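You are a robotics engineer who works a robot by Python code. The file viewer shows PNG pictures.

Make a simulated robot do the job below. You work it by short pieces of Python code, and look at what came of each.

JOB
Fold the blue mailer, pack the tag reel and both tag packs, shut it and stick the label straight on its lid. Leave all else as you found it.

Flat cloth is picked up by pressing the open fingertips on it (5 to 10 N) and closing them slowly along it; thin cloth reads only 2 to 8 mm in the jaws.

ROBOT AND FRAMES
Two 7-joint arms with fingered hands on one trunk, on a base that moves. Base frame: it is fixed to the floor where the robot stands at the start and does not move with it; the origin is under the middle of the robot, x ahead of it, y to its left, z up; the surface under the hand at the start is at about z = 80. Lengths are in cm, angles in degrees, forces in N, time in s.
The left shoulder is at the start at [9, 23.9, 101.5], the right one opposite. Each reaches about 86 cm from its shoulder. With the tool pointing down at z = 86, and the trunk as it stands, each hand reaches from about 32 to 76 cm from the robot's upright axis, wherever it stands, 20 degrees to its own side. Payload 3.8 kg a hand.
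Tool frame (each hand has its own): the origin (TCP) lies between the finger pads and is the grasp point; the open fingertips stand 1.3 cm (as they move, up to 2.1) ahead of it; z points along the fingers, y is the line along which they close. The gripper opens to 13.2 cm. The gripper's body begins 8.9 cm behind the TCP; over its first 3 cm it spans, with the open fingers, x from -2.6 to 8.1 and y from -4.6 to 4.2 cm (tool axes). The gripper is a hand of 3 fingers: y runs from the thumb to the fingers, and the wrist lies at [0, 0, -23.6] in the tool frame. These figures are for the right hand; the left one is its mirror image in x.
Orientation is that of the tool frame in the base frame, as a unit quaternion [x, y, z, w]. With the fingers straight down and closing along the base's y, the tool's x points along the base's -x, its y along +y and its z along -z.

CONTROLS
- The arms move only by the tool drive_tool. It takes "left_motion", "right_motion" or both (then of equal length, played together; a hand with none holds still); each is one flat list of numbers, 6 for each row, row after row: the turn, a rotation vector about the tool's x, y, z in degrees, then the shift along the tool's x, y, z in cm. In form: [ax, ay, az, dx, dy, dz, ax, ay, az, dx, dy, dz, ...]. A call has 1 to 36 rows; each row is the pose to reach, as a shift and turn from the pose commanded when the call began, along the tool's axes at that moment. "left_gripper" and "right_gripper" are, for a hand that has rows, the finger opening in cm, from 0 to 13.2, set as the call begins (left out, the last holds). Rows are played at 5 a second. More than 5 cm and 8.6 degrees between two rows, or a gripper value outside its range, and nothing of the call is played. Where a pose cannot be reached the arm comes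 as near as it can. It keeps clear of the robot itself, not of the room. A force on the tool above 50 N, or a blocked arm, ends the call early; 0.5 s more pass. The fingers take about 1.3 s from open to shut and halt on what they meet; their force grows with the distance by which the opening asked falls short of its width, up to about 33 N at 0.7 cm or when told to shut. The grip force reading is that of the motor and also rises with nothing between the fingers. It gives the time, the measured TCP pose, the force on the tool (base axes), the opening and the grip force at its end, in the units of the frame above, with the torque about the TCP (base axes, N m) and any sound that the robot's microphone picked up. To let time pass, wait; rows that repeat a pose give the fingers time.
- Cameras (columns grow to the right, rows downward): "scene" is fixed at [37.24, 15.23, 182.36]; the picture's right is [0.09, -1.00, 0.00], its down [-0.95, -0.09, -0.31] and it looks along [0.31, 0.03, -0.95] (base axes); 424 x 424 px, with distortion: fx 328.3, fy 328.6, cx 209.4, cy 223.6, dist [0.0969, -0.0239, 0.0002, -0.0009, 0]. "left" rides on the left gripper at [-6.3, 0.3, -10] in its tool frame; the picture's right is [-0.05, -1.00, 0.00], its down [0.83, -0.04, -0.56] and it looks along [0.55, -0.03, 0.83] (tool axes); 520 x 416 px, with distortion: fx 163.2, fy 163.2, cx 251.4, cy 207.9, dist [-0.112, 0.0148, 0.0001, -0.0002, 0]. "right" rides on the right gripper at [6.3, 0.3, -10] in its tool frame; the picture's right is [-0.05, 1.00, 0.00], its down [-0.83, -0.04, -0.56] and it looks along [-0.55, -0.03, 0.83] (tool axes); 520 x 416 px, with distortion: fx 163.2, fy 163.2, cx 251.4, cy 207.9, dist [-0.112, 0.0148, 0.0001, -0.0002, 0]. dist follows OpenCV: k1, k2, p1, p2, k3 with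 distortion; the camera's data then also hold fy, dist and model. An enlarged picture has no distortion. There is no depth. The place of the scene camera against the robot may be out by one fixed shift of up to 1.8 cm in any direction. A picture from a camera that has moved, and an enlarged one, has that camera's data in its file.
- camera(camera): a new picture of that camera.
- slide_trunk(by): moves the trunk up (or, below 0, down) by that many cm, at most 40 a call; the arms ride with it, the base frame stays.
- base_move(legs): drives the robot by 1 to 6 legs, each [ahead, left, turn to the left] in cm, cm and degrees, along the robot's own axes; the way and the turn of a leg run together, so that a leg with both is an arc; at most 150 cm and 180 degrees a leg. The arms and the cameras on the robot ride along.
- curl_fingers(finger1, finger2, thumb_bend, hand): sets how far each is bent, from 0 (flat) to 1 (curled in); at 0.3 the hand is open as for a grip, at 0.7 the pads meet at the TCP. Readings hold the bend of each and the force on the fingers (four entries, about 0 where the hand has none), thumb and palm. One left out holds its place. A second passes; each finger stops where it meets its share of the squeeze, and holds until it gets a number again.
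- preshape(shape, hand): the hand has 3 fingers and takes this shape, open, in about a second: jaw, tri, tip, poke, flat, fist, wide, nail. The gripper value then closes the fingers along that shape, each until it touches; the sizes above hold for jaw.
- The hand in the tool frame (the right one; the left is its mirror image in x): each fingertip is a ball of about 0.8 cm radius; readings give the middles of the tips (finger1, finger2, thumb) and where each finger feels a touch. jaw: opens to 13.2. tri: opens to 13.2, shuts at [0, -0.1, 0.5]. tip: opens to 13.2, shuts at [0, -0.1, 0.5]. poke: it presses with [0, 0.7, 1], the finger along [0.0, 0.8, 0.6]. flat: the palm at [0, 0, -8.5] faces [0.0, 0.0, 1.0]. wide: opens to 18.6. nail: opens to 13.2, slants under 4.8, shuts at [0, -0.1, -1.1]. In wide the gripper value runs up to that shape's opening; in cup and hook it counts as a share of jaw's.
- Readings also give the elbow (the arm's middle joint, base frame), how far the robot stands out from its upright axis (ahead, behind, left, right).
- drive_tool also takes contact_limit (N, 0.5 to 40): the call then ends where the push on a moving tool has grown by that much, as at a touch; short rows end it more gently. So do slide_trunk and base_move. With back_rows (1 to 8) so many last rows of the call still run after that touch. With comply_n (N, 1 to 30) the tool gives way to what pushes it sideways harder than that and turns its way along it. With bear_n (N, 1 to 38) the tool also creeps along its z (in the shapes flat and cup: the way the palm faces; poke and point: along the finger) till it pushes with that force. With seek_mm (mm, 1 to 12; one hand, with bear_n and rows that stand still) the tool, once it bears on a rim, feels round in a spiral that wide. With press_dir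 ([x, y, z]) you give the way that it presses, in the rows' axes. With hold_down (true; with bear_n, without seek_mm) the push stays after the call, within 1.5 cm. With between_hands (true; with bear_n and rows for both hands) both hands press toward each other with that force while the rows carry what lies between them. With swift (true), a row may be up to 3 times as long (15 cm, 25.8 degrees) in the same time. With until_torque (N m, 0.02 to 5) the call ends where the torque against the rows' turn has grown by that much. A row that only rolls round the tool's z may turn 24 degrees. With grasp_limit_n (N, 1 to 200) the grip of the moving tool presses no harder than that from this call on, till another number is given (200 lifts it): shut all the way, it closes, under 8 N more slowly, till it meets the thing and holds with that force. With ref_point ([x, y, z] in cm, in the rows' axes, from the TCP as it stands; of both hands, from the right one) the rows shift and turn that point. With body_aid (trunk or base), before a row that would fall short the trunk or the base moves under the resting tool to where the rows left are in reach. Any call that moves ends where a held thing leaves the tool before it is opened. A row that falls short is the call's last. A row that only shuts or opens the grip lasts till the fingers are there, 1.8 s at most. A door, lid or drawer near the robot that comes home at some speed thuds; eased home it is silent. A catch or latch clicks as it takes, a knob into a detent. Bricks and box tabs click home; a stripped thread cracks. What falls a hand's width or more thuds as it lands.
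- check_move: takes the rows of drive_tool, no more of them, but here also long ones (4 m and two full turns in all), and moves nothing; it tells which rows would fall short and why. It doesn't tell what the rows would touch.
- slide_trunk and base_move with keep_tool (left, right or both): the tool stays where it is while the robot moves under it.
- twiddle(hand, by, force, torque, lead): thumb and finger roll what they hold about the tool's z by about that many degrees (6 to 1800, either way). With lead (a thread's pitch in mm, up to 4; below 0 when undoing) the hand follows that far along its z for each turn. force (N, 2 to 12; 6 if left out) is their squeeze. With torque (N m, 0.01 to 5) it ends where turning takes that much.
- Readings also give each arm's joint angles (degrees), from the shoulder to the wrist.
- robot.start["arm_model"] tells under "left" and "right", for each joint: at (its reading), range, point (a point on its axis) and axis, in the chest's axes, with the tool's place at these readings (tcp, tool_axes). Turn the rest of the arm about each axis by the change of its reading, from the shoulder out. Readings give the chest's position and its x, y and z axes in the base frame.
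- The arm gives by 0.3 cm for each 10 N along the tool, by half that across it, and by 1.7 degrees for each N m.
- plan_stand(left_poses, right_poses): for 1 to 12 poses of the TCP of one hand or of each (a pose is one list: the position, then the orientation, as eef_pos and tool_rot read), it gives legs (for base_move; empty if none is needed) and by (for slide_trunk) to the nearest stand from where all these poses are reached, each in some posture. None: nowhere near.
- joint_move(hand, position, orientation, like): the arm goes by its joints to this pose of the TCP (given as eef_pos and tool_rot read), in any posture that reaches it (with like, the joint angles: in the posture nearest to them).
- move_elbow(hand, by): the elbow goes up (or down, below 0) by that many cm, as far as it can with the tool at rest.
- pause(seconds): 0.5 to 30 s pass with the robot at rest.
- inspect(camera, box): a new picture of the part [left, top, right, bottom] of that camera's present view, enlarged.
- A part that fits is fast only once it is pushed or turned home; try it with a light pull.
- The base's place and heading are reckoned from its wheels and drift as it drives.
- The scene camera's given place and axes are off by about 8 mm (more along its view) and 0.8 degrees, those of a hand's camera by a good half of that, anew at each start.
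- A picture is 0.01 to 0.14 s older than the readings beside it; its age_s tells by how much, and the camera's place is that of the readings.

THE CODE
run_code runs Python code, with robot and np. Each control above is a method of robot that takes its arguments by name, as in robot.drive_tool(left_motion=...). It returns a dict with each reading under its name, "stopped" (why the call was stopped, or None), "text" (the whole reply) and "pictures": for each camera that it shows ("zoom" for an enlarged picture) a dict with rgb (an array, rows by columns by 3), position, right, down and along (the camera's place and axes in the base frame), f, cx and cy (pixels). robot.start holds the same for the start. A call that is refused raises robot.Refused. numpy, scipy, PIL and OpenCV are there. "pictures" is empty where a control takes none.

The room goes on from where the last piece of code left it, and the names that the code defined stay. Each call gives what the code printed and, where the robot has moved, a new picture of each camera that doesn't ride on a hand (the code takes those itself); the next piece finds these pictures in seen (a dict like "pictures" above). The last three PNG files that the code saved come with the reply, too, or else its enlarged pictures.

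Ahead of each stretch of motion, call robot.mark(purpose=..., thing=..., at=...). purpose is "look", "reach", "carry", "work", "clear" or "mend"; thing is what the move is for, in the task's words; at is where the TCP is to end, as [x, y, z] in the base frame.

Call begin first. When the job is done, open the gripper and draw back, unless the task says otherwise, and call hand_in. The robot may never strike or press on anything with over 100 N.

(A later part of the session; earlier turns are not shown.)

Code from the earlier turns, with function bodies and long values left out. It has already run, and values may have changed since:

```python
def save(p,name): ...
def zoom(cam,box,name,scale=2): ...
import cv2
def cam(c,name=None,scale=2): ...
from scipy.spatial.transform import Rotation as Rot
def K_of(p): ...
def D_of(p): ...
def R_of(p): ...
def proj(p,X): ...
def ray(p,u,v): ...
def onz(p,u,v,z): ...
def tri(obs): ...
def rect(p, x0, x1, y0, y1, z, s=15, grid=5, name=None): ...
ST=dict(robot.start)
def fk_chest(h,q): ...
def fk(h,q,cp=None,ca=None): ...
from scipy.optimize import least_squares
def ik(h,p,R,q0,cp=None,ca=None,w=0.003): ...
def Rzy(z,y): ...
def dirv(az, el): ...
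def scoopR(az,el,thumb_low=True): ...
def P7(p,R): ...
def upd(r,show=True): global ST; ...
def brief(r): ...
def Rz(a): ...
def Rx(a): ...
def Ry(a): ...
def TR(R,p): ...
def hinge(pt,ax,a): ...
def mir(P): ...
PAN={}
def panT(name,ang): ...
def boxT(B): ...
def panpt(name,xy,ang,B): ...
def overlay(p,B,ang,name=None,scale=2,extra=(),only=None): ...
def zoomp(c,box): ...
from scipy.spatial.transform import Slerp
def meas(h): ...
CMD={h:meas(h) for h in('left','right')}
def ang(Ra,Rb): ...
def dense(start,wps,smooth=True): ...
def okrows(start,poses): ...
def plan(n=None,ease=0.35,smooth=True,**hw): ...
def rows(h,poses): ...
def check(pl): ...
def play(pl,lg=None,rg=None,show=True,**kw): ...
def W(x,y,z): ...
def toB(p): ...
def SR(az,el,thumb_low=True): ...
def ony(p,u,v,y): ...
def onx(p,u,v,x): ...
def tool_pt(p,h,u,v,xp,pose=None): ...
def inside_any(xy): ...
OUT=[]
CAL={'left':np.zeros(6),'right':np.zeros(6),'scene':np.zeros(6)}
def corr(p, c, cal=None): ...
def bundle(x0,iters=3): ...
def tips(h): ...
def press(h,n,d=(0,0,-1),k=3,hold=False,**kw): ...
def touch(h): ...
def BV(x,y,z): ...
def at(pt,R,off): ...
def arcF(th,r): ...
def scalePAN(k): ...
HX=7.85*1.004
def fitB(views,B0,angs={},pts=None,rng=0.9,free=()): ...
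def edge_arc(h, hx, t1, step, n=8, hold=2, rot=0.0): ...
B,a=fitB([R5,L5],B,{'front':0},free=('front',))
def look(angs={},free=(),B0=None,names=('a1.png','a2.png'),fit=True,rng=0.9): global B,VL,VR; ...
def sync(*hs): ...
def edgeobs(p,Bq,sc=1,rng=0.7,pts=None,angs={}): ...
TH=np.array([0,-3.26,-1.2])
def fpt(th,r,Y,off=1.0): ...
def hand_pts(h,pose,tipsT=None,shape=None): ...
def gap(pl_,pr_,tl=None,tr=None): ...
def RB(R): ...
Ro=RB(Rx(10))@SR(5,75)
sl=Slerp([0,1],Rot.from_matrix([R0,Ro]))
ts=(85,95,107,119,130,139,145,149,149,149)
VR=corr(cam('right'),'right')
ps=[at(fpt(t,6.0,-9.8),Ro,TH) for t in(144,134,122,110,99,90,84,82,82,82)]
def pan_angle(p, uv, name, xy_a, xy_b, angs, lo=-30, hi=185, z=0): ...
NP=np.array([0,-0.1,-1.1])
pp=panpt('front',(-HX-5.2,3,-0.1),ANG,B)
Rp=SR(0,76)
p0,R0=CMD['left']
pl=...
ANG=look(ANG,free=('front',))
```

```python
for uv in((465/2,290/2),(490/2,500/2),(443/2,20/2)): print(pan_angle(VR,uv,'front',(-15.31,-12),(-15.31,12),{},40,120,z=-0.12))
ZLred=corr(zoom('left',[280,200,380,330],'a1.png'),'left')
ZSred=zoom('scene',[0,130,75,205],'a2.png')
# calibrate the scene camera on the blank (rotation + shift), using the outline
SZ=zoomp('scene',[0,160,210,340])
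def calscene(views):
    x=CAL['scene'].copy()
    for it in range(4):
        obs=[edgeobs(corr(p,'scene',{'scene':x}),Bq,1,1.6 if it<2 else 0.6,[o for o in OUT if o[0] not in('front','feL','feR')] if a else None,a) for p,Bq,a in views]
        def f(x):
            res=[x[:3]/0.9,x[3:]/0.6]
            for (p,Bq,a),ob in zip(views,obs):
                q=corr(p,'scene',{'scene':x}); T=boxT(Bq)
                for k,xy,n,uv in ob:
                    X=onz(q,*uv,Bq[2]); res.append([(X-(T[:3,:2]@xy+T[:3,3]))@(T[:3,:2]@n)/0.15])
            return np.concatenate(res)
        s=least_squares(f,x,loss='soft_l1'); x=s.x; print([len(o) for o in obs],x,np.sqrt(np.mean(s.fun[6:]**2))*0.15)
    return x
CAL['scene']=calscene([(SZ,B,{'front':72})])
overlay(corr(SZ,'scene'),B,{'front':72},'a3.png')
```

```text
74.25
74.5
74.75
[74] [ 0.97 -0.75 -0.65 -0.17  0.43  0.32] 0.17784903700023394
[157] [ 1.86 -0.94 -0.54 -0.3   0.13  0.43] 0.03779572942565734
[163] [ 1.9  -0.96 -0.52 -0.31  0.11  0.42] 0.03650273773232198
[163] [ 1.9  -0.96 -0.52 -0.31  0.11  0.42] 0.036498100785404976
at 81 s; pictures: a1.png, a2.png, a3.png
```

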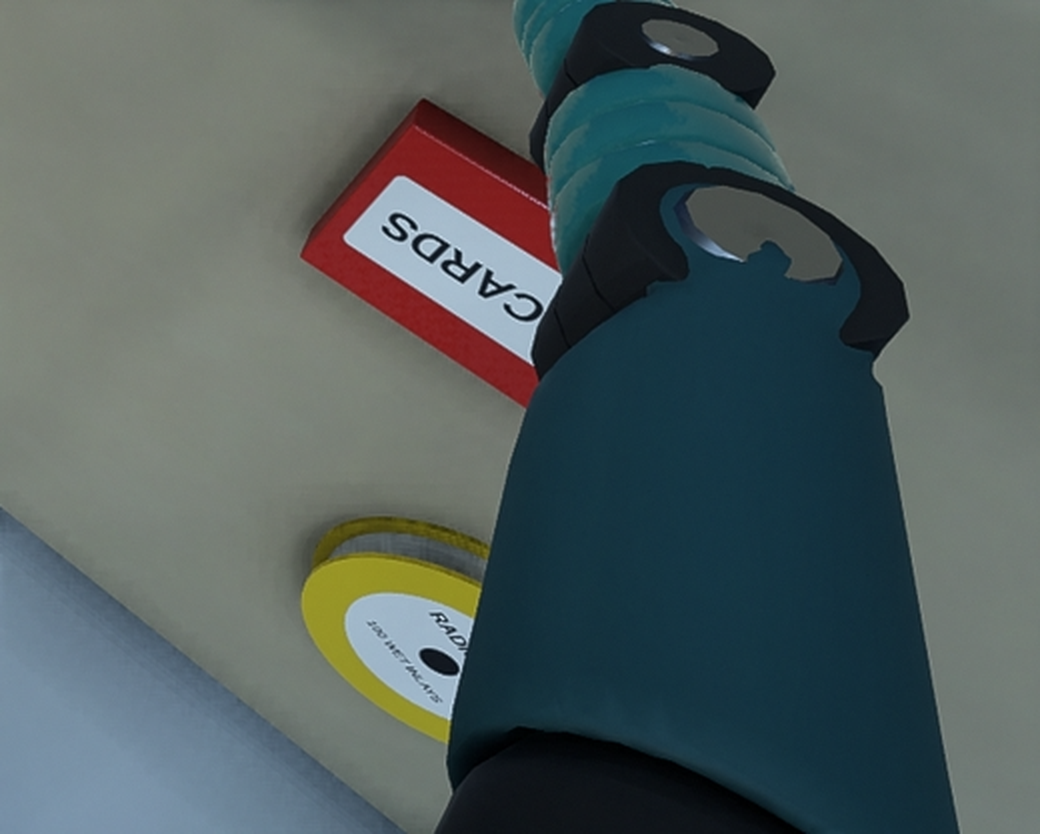

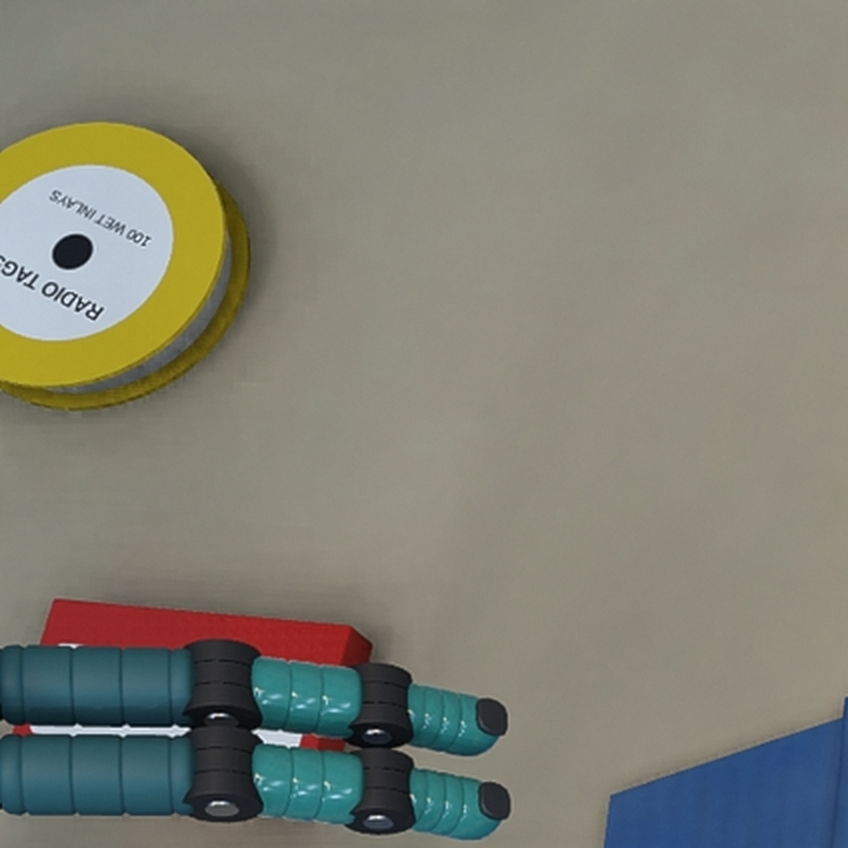

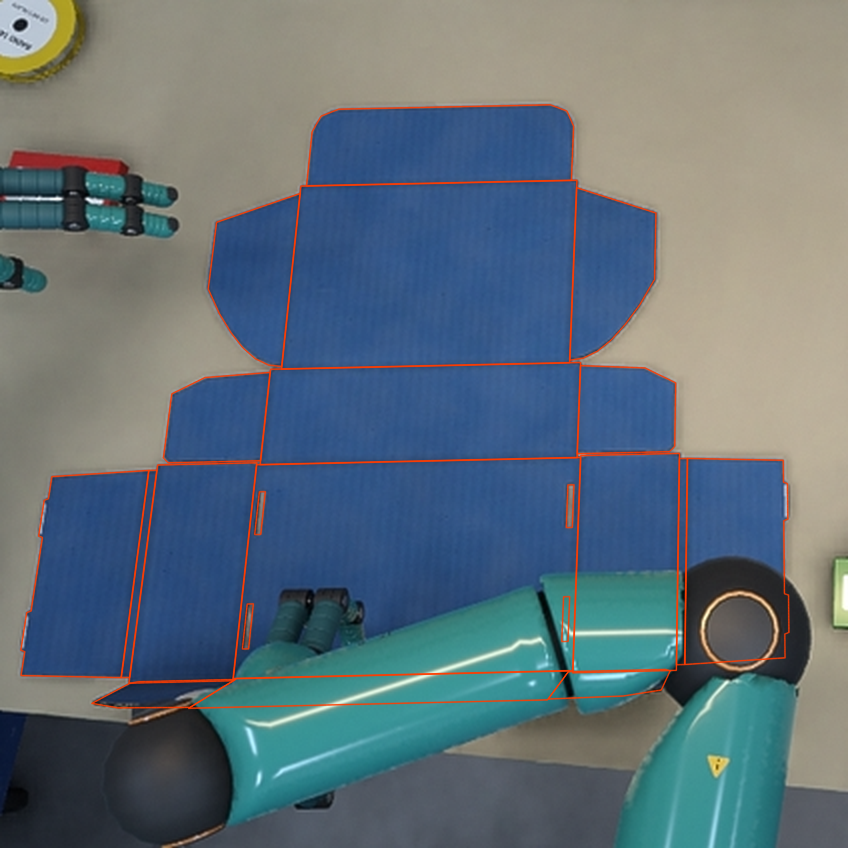

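```python
ZSr=corr(ZSred,'scene')
print('reel hub',tri([(ZLred,439/2,661/2),(ZSr,72/2,251/2)]))
print('red far-right top',tri([(ZLred,301/2,256/2),(ZSr,349/2,625/2)]))
print('red near-right bottom',onz(ZLred,423/2,98/2,80),'top',onz(ZLred,414/2,124/2,82.5), onz(ZSr,372/2,645/2,80))
print('reel rim',[onz(ZSr,u/2,v/2,82.5) for u,v in((224,222),(105,122),(50,387))], onz(ZSr,72/2,251/2,82.5), onz(ZSr,53/2,600/2,82.5))
ANG={'front':74.5}
def box_clear(h,pose,Bq,angs,tipsT=None,names=None,TB=None):
    C,rr=hand_pts(h,pose,tipsT); out={}
    for k in names or PAN:
        if k.startswith('slot'): continue
        T=(boxT(Bq) if TB is None else TB)@panT(k,angs); L=(C-T[:3,3])@T[:3,:3]; P=np.array(PAN[k][3],'f4')
        d2=np.array([max(0,-cv2.pointPolygonTest(P,(float(a),float(b)),True)) for a,b,_ in L])
        D=np.hypot(d2,L[:,2]+0.12)-0.12-rr; i=D.argmin(); out[k]=(round(float(D[i]),1),int(i))
    out['table']=(round(float((C[:,2]-rr).min()-80),1),int((C[:,2]-rr).argmin()))
    return out
def near(o,th=2.0): return {k:v for k,v in o.items() if v[0]<th}
print(near(box_clear('right',meas('right'),B,ANG),3))
```

```text
reel hub (array([89.82, 87.06, 81.6 ]), [0.08393343320041445, 0.08393343320042612])
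red far-right top (array([78.65, 75.89, 81.22]), [0.06345642959985548, 0.06345642959985023])
red near-right bottom [73.08 75.98 80.  ] top [72.33 75.78 82.5 ] [78.51 75.74 80.  ]
reel rim [array([90.7 , 82.03, 82.5 ]), array([93.74, 86.5 , 82.5 ]), array([84.85, 85.74, 82.5 ])] [89.34 86.31 82.5 ] [78.12 83.8  82.5 ]
{'front': (1.8, 24)}
at 81 s; pictures: none, as the robot has not moved
```

```python
robot.mark(purpose='work',thing='blue mailer',at=[43.0,51.5,93.0])
pp=panpt('front',(-HX-5.2,3,-0.12),ANG,B); Rp=SR(0,76)
THL=np.array([0,-4.35,0.4])
RL1=scoopR(-62,48)
sync()
pre=at(np.array([71.5,72.0,86.5]),RL1,THL)
pl=plan(n=9,left=[pre],right=[at(pp,Rp,NP)]); pl['right']=[pl['right'][min(len(pl['right'])-1,i*4+3)] for i in range(len(pl['left']))]
check(pl)
r=play(pl,lg=7,rg=0,grasp_limit_n=20); print(ST['right_fingertips'],ST['left_fingertips'])
```

```text
check: 9 rows; every row is in reach
left fingertips at the last pose, as now bent (base frame): [[74.6, 63.7, 94.3], [76.8, 64.8, 94.3], [70.5, 74.1, 84.4]]
right fingertips at the last pose, as now bent (base frame): [[41.9, 50.3, 86.0], [42.0, 47.9, 86.1], [35.8, 48.5, 84.6]]
t=83.4 stop=None
 l p=[72.84, 69.35, 89.65] F=[-0.4, 0.1, -0.2] T=[0.02, 0.0, 0.02] w=7.01 g=0.1 ff=[0.0, 0.1, 0.0, 0.0, 0.0, 0.0] q=[97, 65, -43, 65, -75, 72, 137]
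 r p=[39.22, 48.87, 84.26] F=[-0.3, 0.6, -0.3] T=[-0.02, -0.04, 0.0] w=0.0 g=18.6 ff=[1.1, 1.0, 0.0, 0.0, 2.1, 0.0] q=[117, 37, -67, 127, 82, -100, 108]
  >right_touch: [[1.2, -0.04, -0.95], [-1.23, -0.06, -1.03], [0.02, -0.38, -1.16]]
   left err [-0.05 -0.03 -0.06] 0.2
   right err [-0.16  0.02  0.07] 0.1
[[1.23, 0.61, -1.0], [-1.23, 0.58, -1.17], [0.0, -1.22, -1.1]] [[-1.12, 4.21, 0.46], [1.21, 4.2, 0.53], [-0.03, -4.36, 0.38]]
at 83 s; pictures: scene
```

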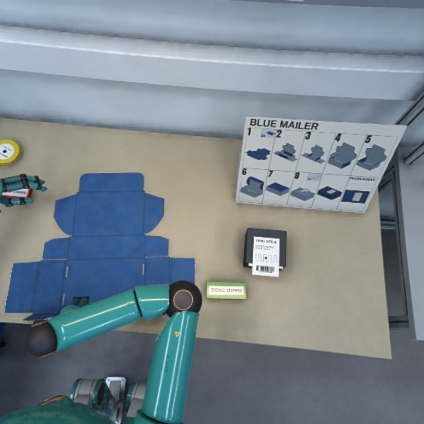

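```python
p0,R0=CMD['right']; q0=p0+R0@NP; print(q0)
q1=np.array([43.6,51.6,97.3])
R1_=Rz(-4)@RB(Ry(13))@R0
pl=plan(n=10,right=[at(q0+[0.3,0.3,2.5],RB(Ry(3))@R0,NP),at(q1,R1_,NP)])
r=play(pl,grasp_limit_n=33)
VL=corr(cam('left','a1.png'),'left'); VR=corr(cam('right','a2.png'),'right'); SZ=corr(zoom('scene',[0,150,210,350],'a3.png'),'scene')
```

```text
[39.02 48.81 85.23]
t=85.9 stop=None
 l p=[72.93, 69.48, 89.6] F=[-0.6, 0.3, 0.7] T=[0.0, 0.01, -0.01] w=7.01 g=0.0 ff=[0.0, 0.0, 0.0, 0.0, 0.1, 0.1] q=[97, 65, -43, 66, -75, 72, 137]
 r p=[43.68, 51.73, 96.3] F=[0.7, 0.6, -0.7] T=[0.03, -0.02, 0.0] w=0.0 g=33.3 ff=[14.4, 12.9, 0.0, 0.0, 27.1, 0.1] q=[136, 37, -67, 98, 108, -100, 91]
  >right_touch: [[1.04, -0.09, -0.78], [-1.25, -0.11, -0.76], [0.03, -0.44, -0.89]]
   right err [-0.04  0.13  0.1 ] 0.2
at 86 s; pictures: scene, a1.png, a2.png, a3.png
```

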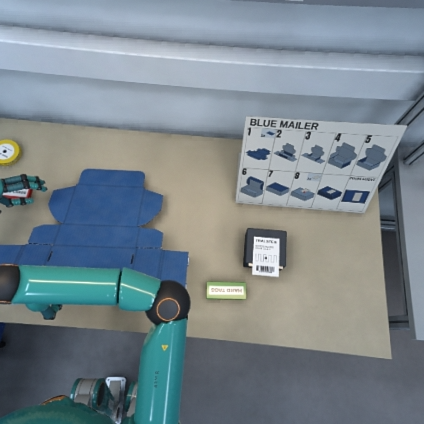

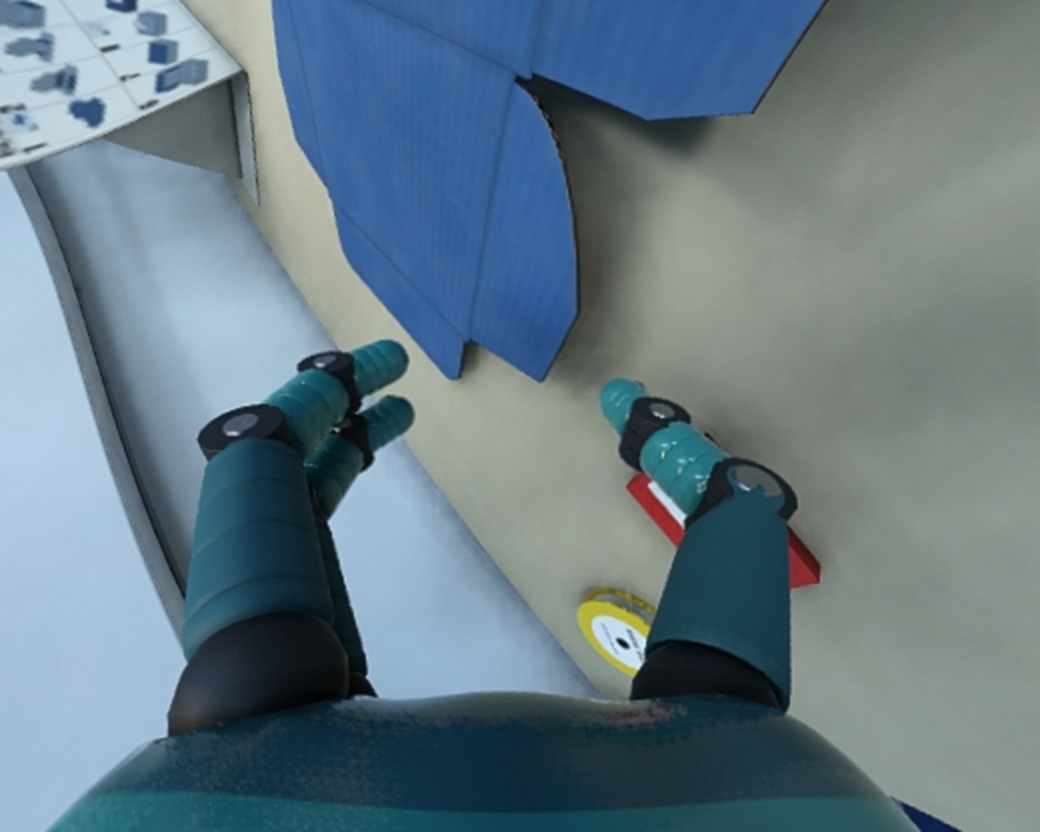

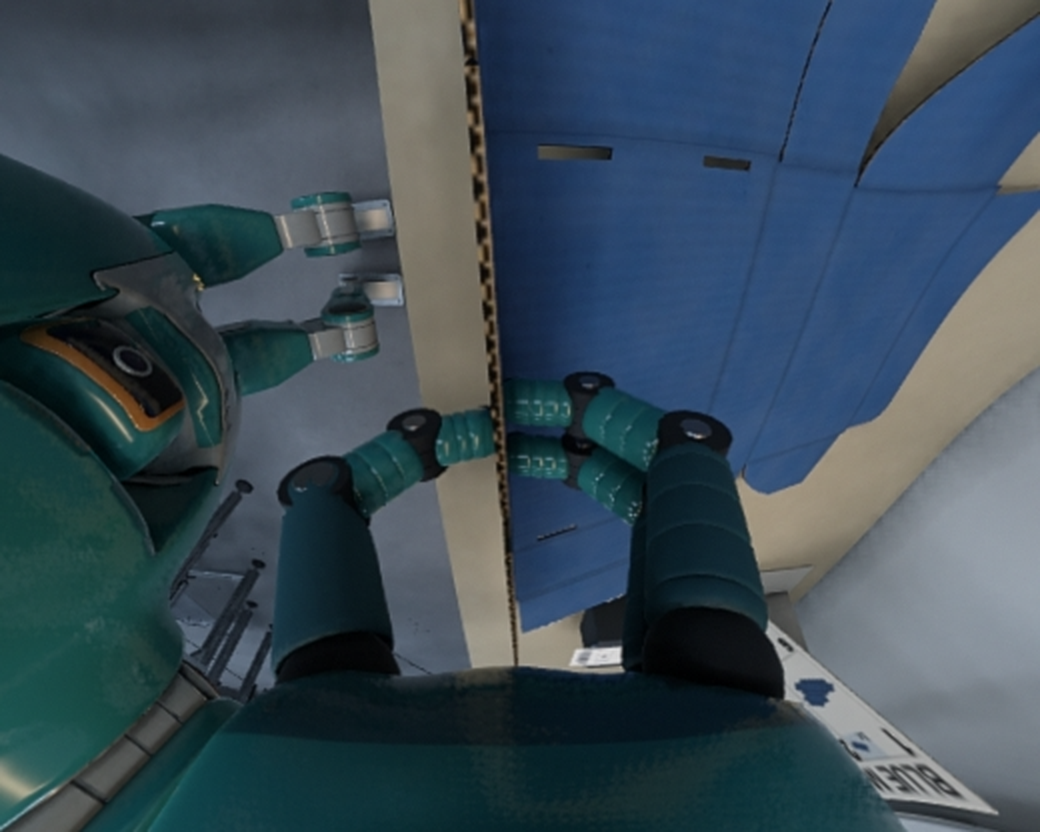

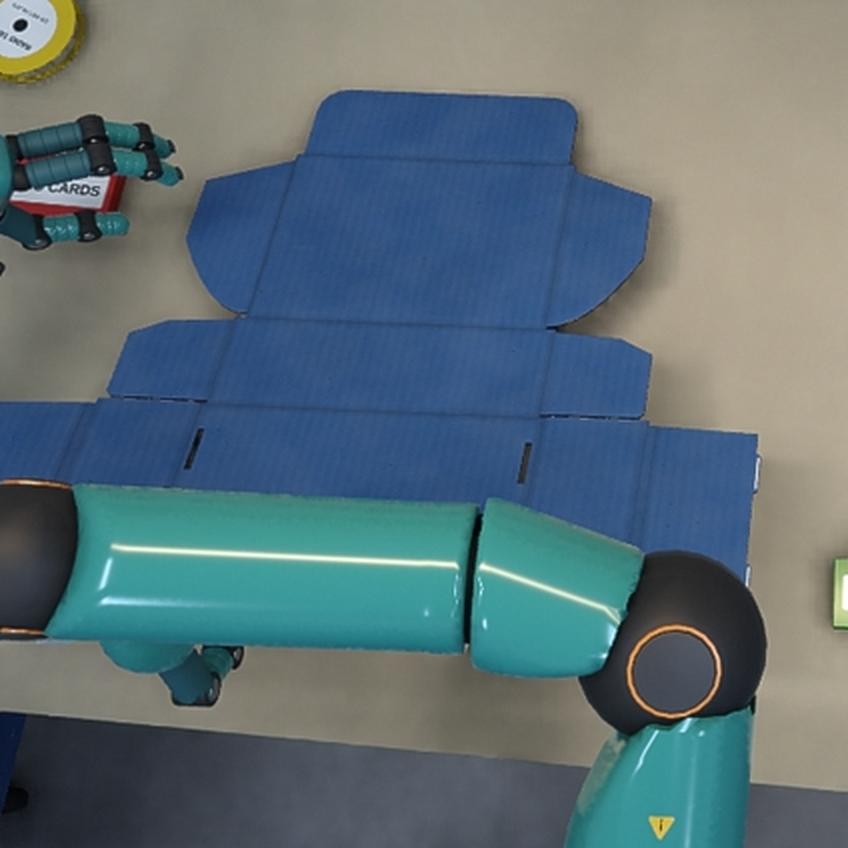

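```python
A_,e=tri([(VL,578/2,312/2),(SZ,187/2,237/2)]); print(A_,e)
B_,e=tri([(VL,542/2,380/2),(SZ,205/2,179/2)]); print(B_,e)
print(tri([(VL,469/2,341/2),(SZ,297/2,157/2)]), tri([(VL,753/2,113/2),(SZ,128/2,330/2)]))
print(onz(SZ,345/2,90/2,80.25),onz(SZ,555/2,97/2,80.25))
```

```text
[71.78 67.65 83.58] [0.011320918703713493, 0.011320918703691715]
[77.08 67.94 82.49] [0.028221177691605585, 0.028221177691623897]
(array([80.08, 61.51, 81.73]), [0.1488521663568291, 0.1488521663568457]) (array([63.31, 69.08, 85.85]), [0.055895041336133766, 0.05589504133615966])
[86.87 59.4  80.25] [87.75 41.93 80.25]
at 86 s; pictures: none, as the robot has not moved
```

```python
Pm=np.array([[22.14,17.67,0],[27.8,17.67,0],[13.6,19.48,0],[37.65,8.7,0],[37.65,-8.7,0],list((panT('front',ANG)@np.array([-HX-5.2,3,-0.12,1]))[:3])])
Pw=np.array([A_,B_,[63.31,69.08,85.85],[86.87,59.4,80.25],[87.75,41.93,80.25],meas('right')[0]+meas('right')[1]@NP])
Rr,_=Rot.align_vectors(Pw-Pw.mean(0),Pm-Pm.mean(0)); TB=TR(Rr.as_matrix(),Pw.mean(0)-Rr.apply(Pm.mean(0))); print(TB[:3,3],Rr.as_euler('ZYX',degrees=True),(Pm@TB[:3,:3].T+TB[:3,3]-Pw))
RL2=scoopR(-70,42)
sync('left')
pl=plan(n=11,left=[at(np.array([71.2,71.0,82.6]),scoopR(-67,44),THL),at(np.array([71.8,69.3,81.35]),RL2,THL),at(np.array([73.8,63.6,81.25]),RL2,THL)])
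for ps in pl['left']: print(ps[0]+ps[1]@THL,near(box_clear('left',ps,B,ANG,TB=TB),2.5))
check(pl)
```

```text
[51.22 49.03 90.13] [ 2.57 15.39 -1.44] [[-0.14 -0.01  0.24]
 [ 0.   -0.06 -0.16]
 [ 0.01 -0.01  0.2 ]
 [ 0.17 -0.05 -0.32]
 [ 0.19  0.05  0.1 ]
 [-0.22  0.08 -0.05]]
[71.33 72.01 85.42] {}
[71.19 71.78 84.37] {}
[71.15 71.39 83.33] {'table': (2.4, 24)}
[71.24 70.85 82.39] {'table': (1.5, 24)}
[71.61 69.81 81.51] {'dustL': (2.0, 24), 'table': (0.6, 24)}
[71.98 68.68 81.32] {'dustL': (1.4, 25), 'table': (0.4, 24)}
[72.33 67.57 81.29] {'dustL': (0.7, 26), 'table': (0.4, 24)}
[72.71 66.47 81.27] {'dustL': (-0.2, 28), 'table': (0.4, 24)}
[73.1  65.41 81.26] {'dustL': (-0.4, 29), 'table': (0.4, 24)}
[73.47 64.43 81.25] {'dustL': (-0.6, 30), 'table': (0.4, 24)}
[73.8  63.6  81.25] {'lid': (2.1, 24), 'dustL': (-0.8, 32), 'table': (0.4, 24)}
check: 11 rows; every row is in reach
left fingertips at the last pose, as now bent (base frame): [[74.7, 57.6, 87.7], [77.0, 58.4, 87.7], [73.8, 63.6, 81.4]]
at 86 s; pictures: scene
```

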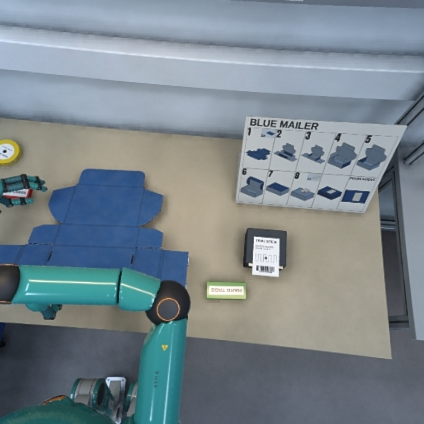

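```python
robot.mark(purpose='reach',thing='lid of the blue mailer',at=[74.5,60.8,84.5])
r=play(pl)
robot.mark(purpose='work',thing='blue mailer',at=[40.7,51.5,84.2])
p0,R0=CMD['right']; q0=p0+R0@NP
R2_=Rz(-1)@Rz(2.5)@Ry(-17)@Rz(-2.5)@R0
pl=plan(n=10,right=[at(np.array([41.7,51.6,91.5]),Rz(2.5)@Ry(-9)@Rz(-2.5)@R0,NP),at(np.array([40.6,51.6,85.2]),R2_,NP)])
r=play(pl)
VL=corr(cam('left','a1.png'),'left'); VR=corr(cam('right','a2.png'),'right'); SZ=corr(zoom('scene',[0,150,210,350],'a3.png'),'scene')
```

```text
t=88.6 stop=None
 l p=[74.75, 60.98, 84.83] F=[1.1, 0.7, -0.5] T=[-0.04, -0.02, -0.04] w=7.02 g=0.1 ff=[0.0, 0.0, 0.0, 0.0, 0.8, 0.1] q=[96, 53, -44, 56, -73, 68, 126]
 r p=[43.68, 51.7, 96.32] F=[0.3, -0.7, 0.3] T=[0.01, -0.01, -0.25] w=0.0 g=32.9 ff=[16.7, 13.0, 0.1, 0.0, 29.7, 0.0] q=[136, 37, -67, 98, 108, -100, 92]
  >left_touch: [-, -, [0.11, -4.69, -3.78]]
  >right_touch: [[1.42, -0.08, -0.68], [-0.85, -0.07, -0.79], [-0.29, -0.41, -0.79]]
   left err [ 0.06 -0.16  0.08] 0.1
t=91.0 stop=None
 l p=[74.74, 60.97, 84.85] F=[-0.2, 0.2, -1.5] T=[-0.03, 0.0, -0.01] w=6.92 g=0.2 ff=[0.0, 0.1, 0.1, 0.0, 0.8, 0.0] q=[97, 53, -44, 57, -73, 68, 127]
 r p=[40.9, 51.66, 84.21] F=[0.4, -0.1, 1.6] T=[-0.08, -0.04, -0.06] w=0.0 g=32.9 ff=[13.1, 16.2, 0.0, 0.0, 28.7, 0.0] q=[130, 35, -79, 122, 83, -90, 114]
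  >left_touch: [-, -, [-0.31, -4.7, -4.08]]
  >right_touch: [[1.32, -0.07, -0.72], [-0.98, -0.14, -0.71], [-0.19, -0.39, -0.94]]
   right err [-0.13  0.05  0.03] 0.3
at 91 s; pictures: scene, a1.png, a2.png, a3.png
```

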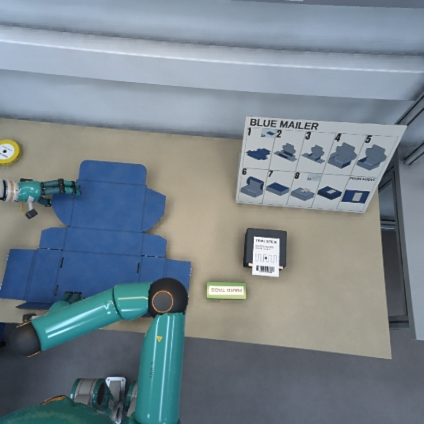

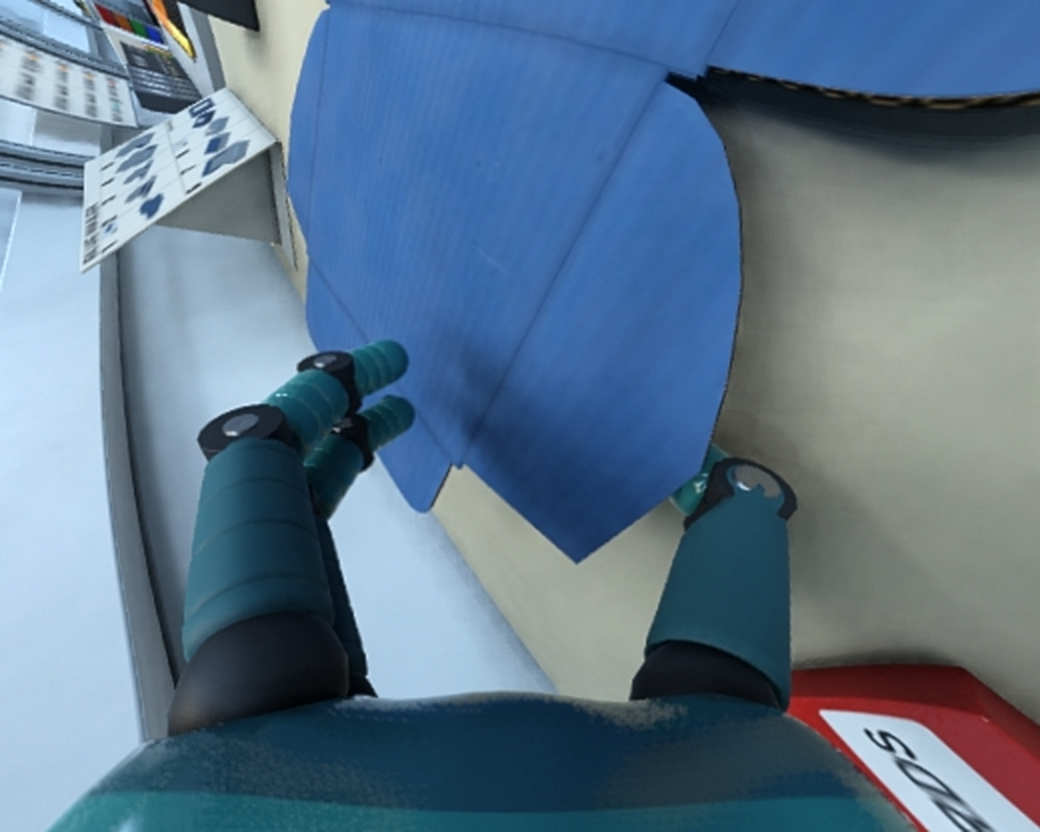

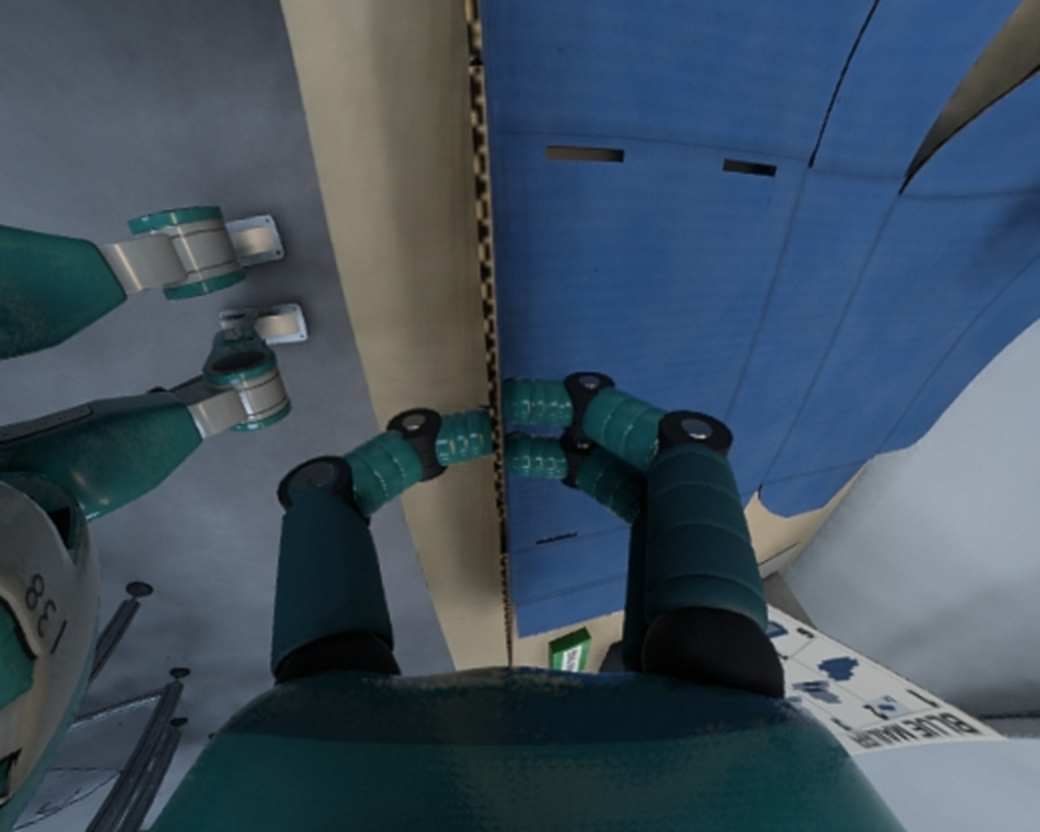

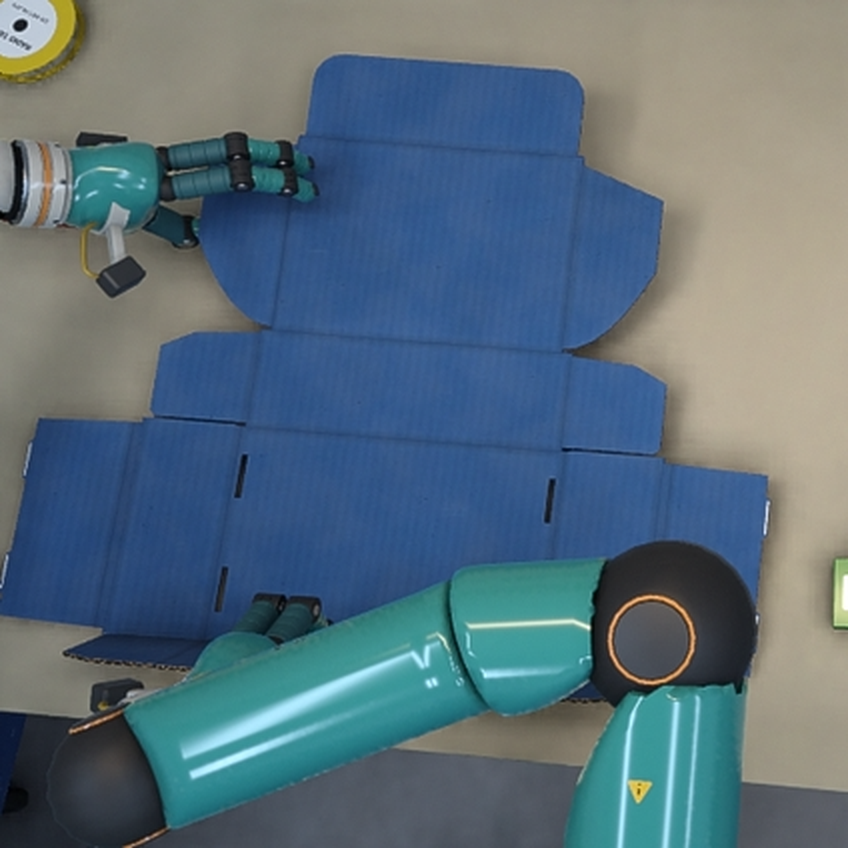

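```python
B=np.array([50.3,48.8,80.25,0.8])
robot.mark(purpose='reach',thing='floor of the blue mailer',at=[float(v) for v in W(2.2,0,0.7)])
p0,R0=CMD['right']; Rh_=SR(0,68)
pl=plan(n=13,right=[(p0+[-0.8,0,2.5],R0),(W(-9.5,2.4,9.2),SR(0,72)),(W(-4,1.4,9.8),SR(0,70)),(W(1.4,0.3,7.0),Rh_),(W(2.2,0,1.9),Rh_)])
pl['right']=[CMD['right']]*2+pl['right']
t2=[[1.2,1.9,-1.1],[-1.2,1.9,-1.1],[0,-2,-1.1]]
for ps in pl['right']: print(toB(ps[0]),near(box_clear('right',ps,B,{'front':69},t2),1.5))
check(pl)
```

```text
[-9.22  2.94  3.93] {'front': (0.6, 24)}
[-9.22  2.94  3.93] {'front': (0.6, 24)}
[-9.78  2.95  5.13] {'front': (0.7, 24)}
[-10.02   2.95   6.56] {'front': (0.6, 24)}
[-9.78  2.65  8.49] {'front': (1.4, 24)}
[-9.13  2.26  9.35] {}
[-7.3   1.91  9.64] {}
[-4.92  1.56  9.78] {}
[-2.87  1.18  9.66] {}
[-0.73  0.77  8.86] {}
[0.91 0.43 7.7 ] {}
[1.58 0.24 6.49] {}
[1.94 0.11 5.  ] {}
[2.14 0.03 3.4 ] {}
[2.2 0.  1.9] {'base': (0.9, 28), 'table': (1.2, 28)}
check: 15 rows; every row is in reach
right fingertips at the last pose, as now bent (base frame): [[52.4, 50.0, 83.5], [52.4, 47.6, 83.4], [51.0, 48.8, 83.0]]
at 91 s; pictures: scene
```

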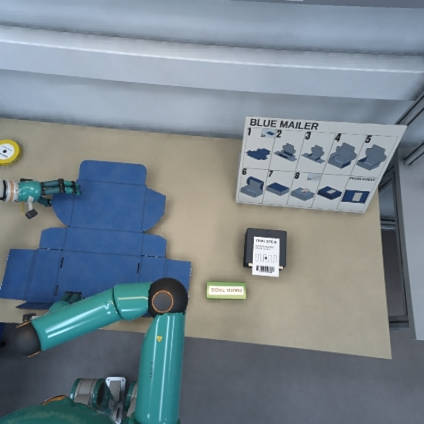

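```python
r=play(pl,rg=2.2)
r=press('right',22,hold=True,k=6); print(tips('right'),ST['right_fingertips'])
ANG={'front':74.5,'back':10}
ANG=look(ANG,free=('back',),rng=1.2)
SZ=corr(zoomp('scene',[0,150,210,350]),'scene'); overlay(SZ,B,ANG,'a3.png')
```

```text
t=95.7 stop=None
 l p=[74.75, 60.97, 84.84] F=[-0.3, -0.3, -0.1] T=[-0.03, -0.05, -0.01] w=6.96 g=0.1 ff=[0.1, 0.1, 0.1, 0.0, 0.4, 0.0] q=[96, 52, -44, 56, -73, 68, 126]
 r p=[52.45, 48.78, 82.25] F=[0.6, -0.3, 0.5] T=[-0.02, -0.01, 0.0] w=2.13 g=0.1 ff=[0.1, 0.0, 0.0, 0.0, 0.0, 0.1] q=[124, 41, -82, 110, 74, -85, 97]
  >left_touch: [-, -, [-0.19, -4.61, -4.01]]
   right err [-0.05 -0.05  0.1 ] 0.2
t=97.4 stop=None
 l p=[74.85, 60.84, 84.96] F=[-0.7, -0.4, -1.8] T=[-0.09, -0.01, -0.03] w=6.93 g=0.0 ff=[0.0, 0.1, 0.0, 0.0, 1.7, 0.0] q=[96, 52, -44, 56, -73, 68, 126]
 r p=[52.19, 48.8, 80.93] F=[-0.8, -4.4, 21.1] T=[-0.06, 0.87, 0.18] w=1.98 g=0.0 ff=[0.0, 0.1, 0.0, 0.0, 20.6, 0.0] q=[122, 41, -82, 109, 73, -84, 96]
  >left_touch: [-, -, [-0.31, -4.66, -3.82]]
  >right_touch: [-, -, [0.0, -4.17, -0.96]]
[[ 3.24  1.13  2.36]
 [ 3.31 -1.19  2.34]
 [-0.3  -0.08  1.31]] [[1.15, 1.87, -1.08], [-1.17, 1.92, -1.04], [-0.04, -1.82, -1.38]]
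fit [12, 37] [50.4  49.09 80.25 -0.84] {'front': 74.5, 'back': 10.5} rms 0.054
at 97 s; pictures: scene, a1.png, a2.png, a3.png
```

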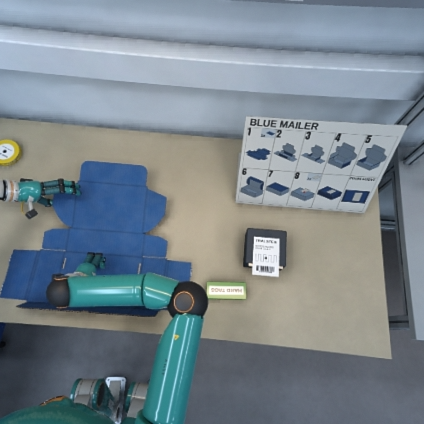

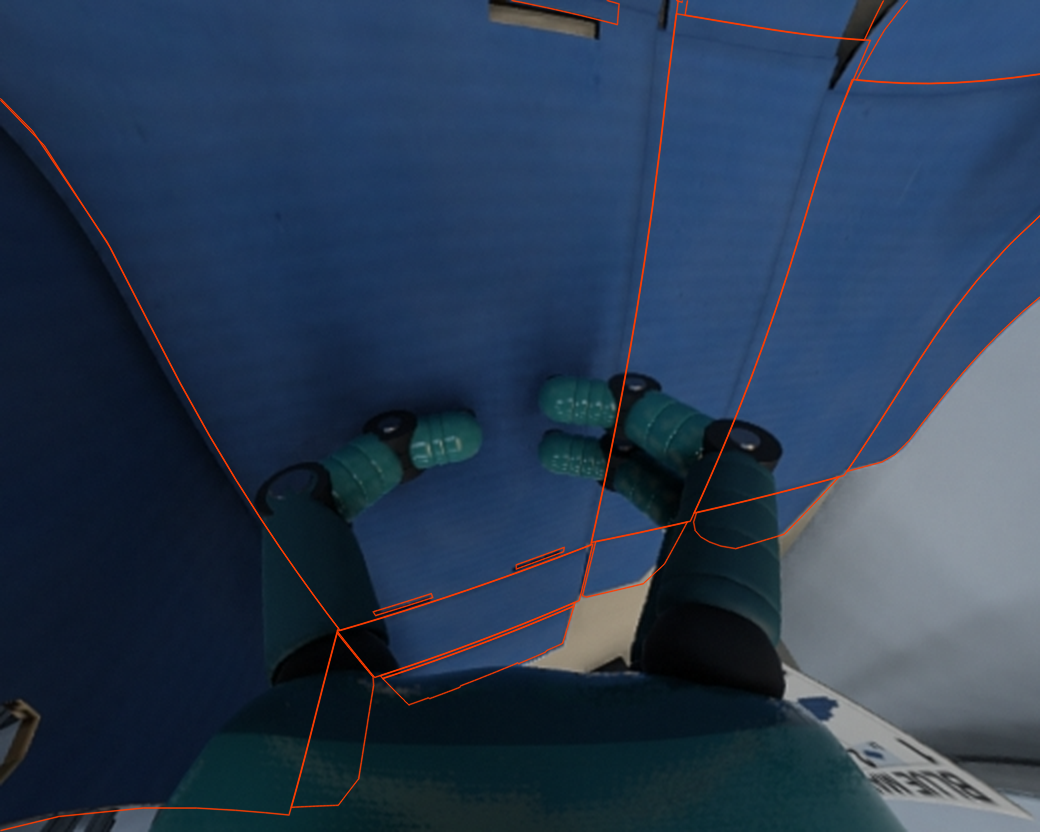

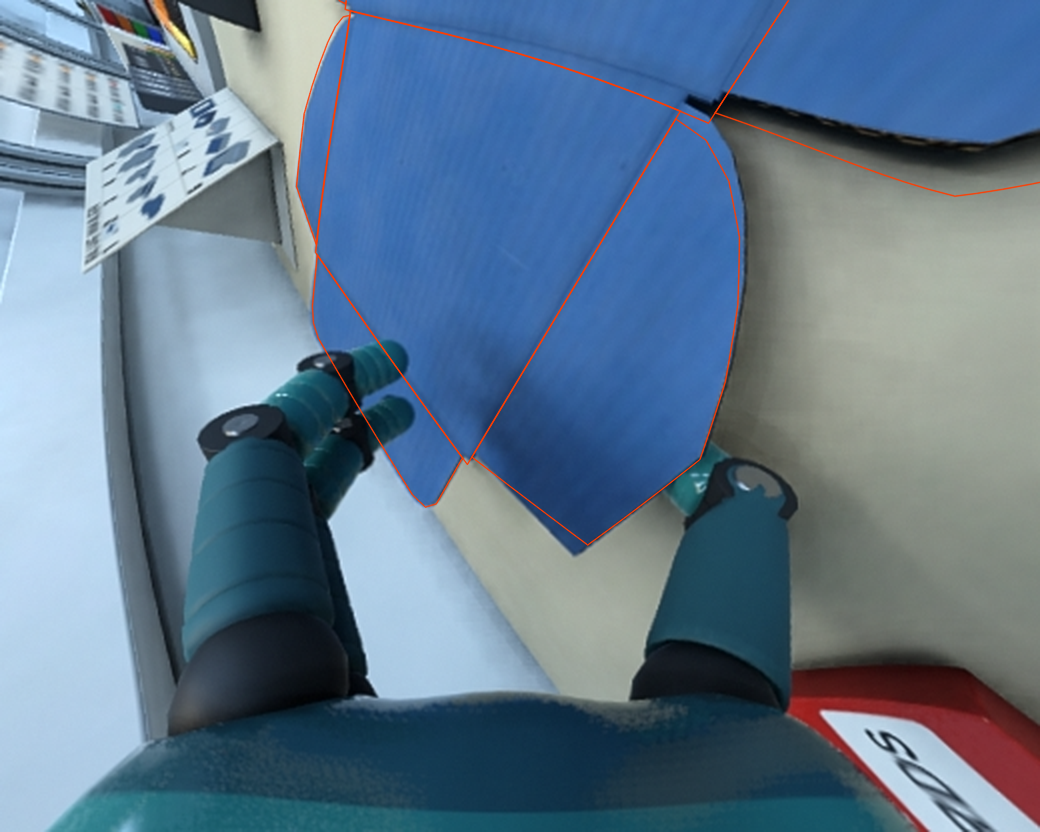

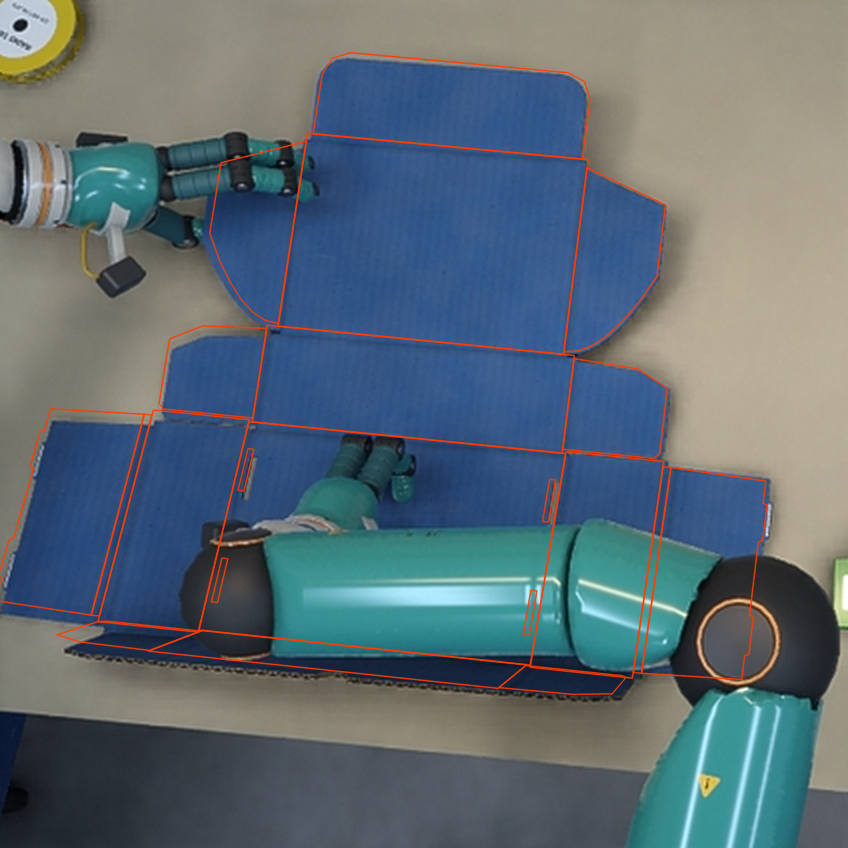

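```python
B,ANG=fitB([SZ,VL,VR],np.array([50.0,49.0,80.25,0.2]),{'front':70,'back':8,'lid':3,'dustL':5},free=('front','back','lid','dustL'),rng=1.0)
overlay(SZ,B,ANG,'a3.png'); overlay(VR,B,ANG,'a1.png')
print(tips('left'), near(box_clear('right',meas('right'),B,ANG),3))
```

```text
fit [149, 34, 17] [50.   48.61 80.25  0.24] {'front': 74.5, 'back': 7.1, 'lid': 5.3, 'dustL': 14.7} rms 0.037
[[24.84  8.69  7.57]
 [27.11  9.5   7.59]
 [23.98 14.58  1.21]] {'base': (0.1, 28), 'table': (0.4, 28)}
at 97 s; pictures: a3.png, a1.png
```

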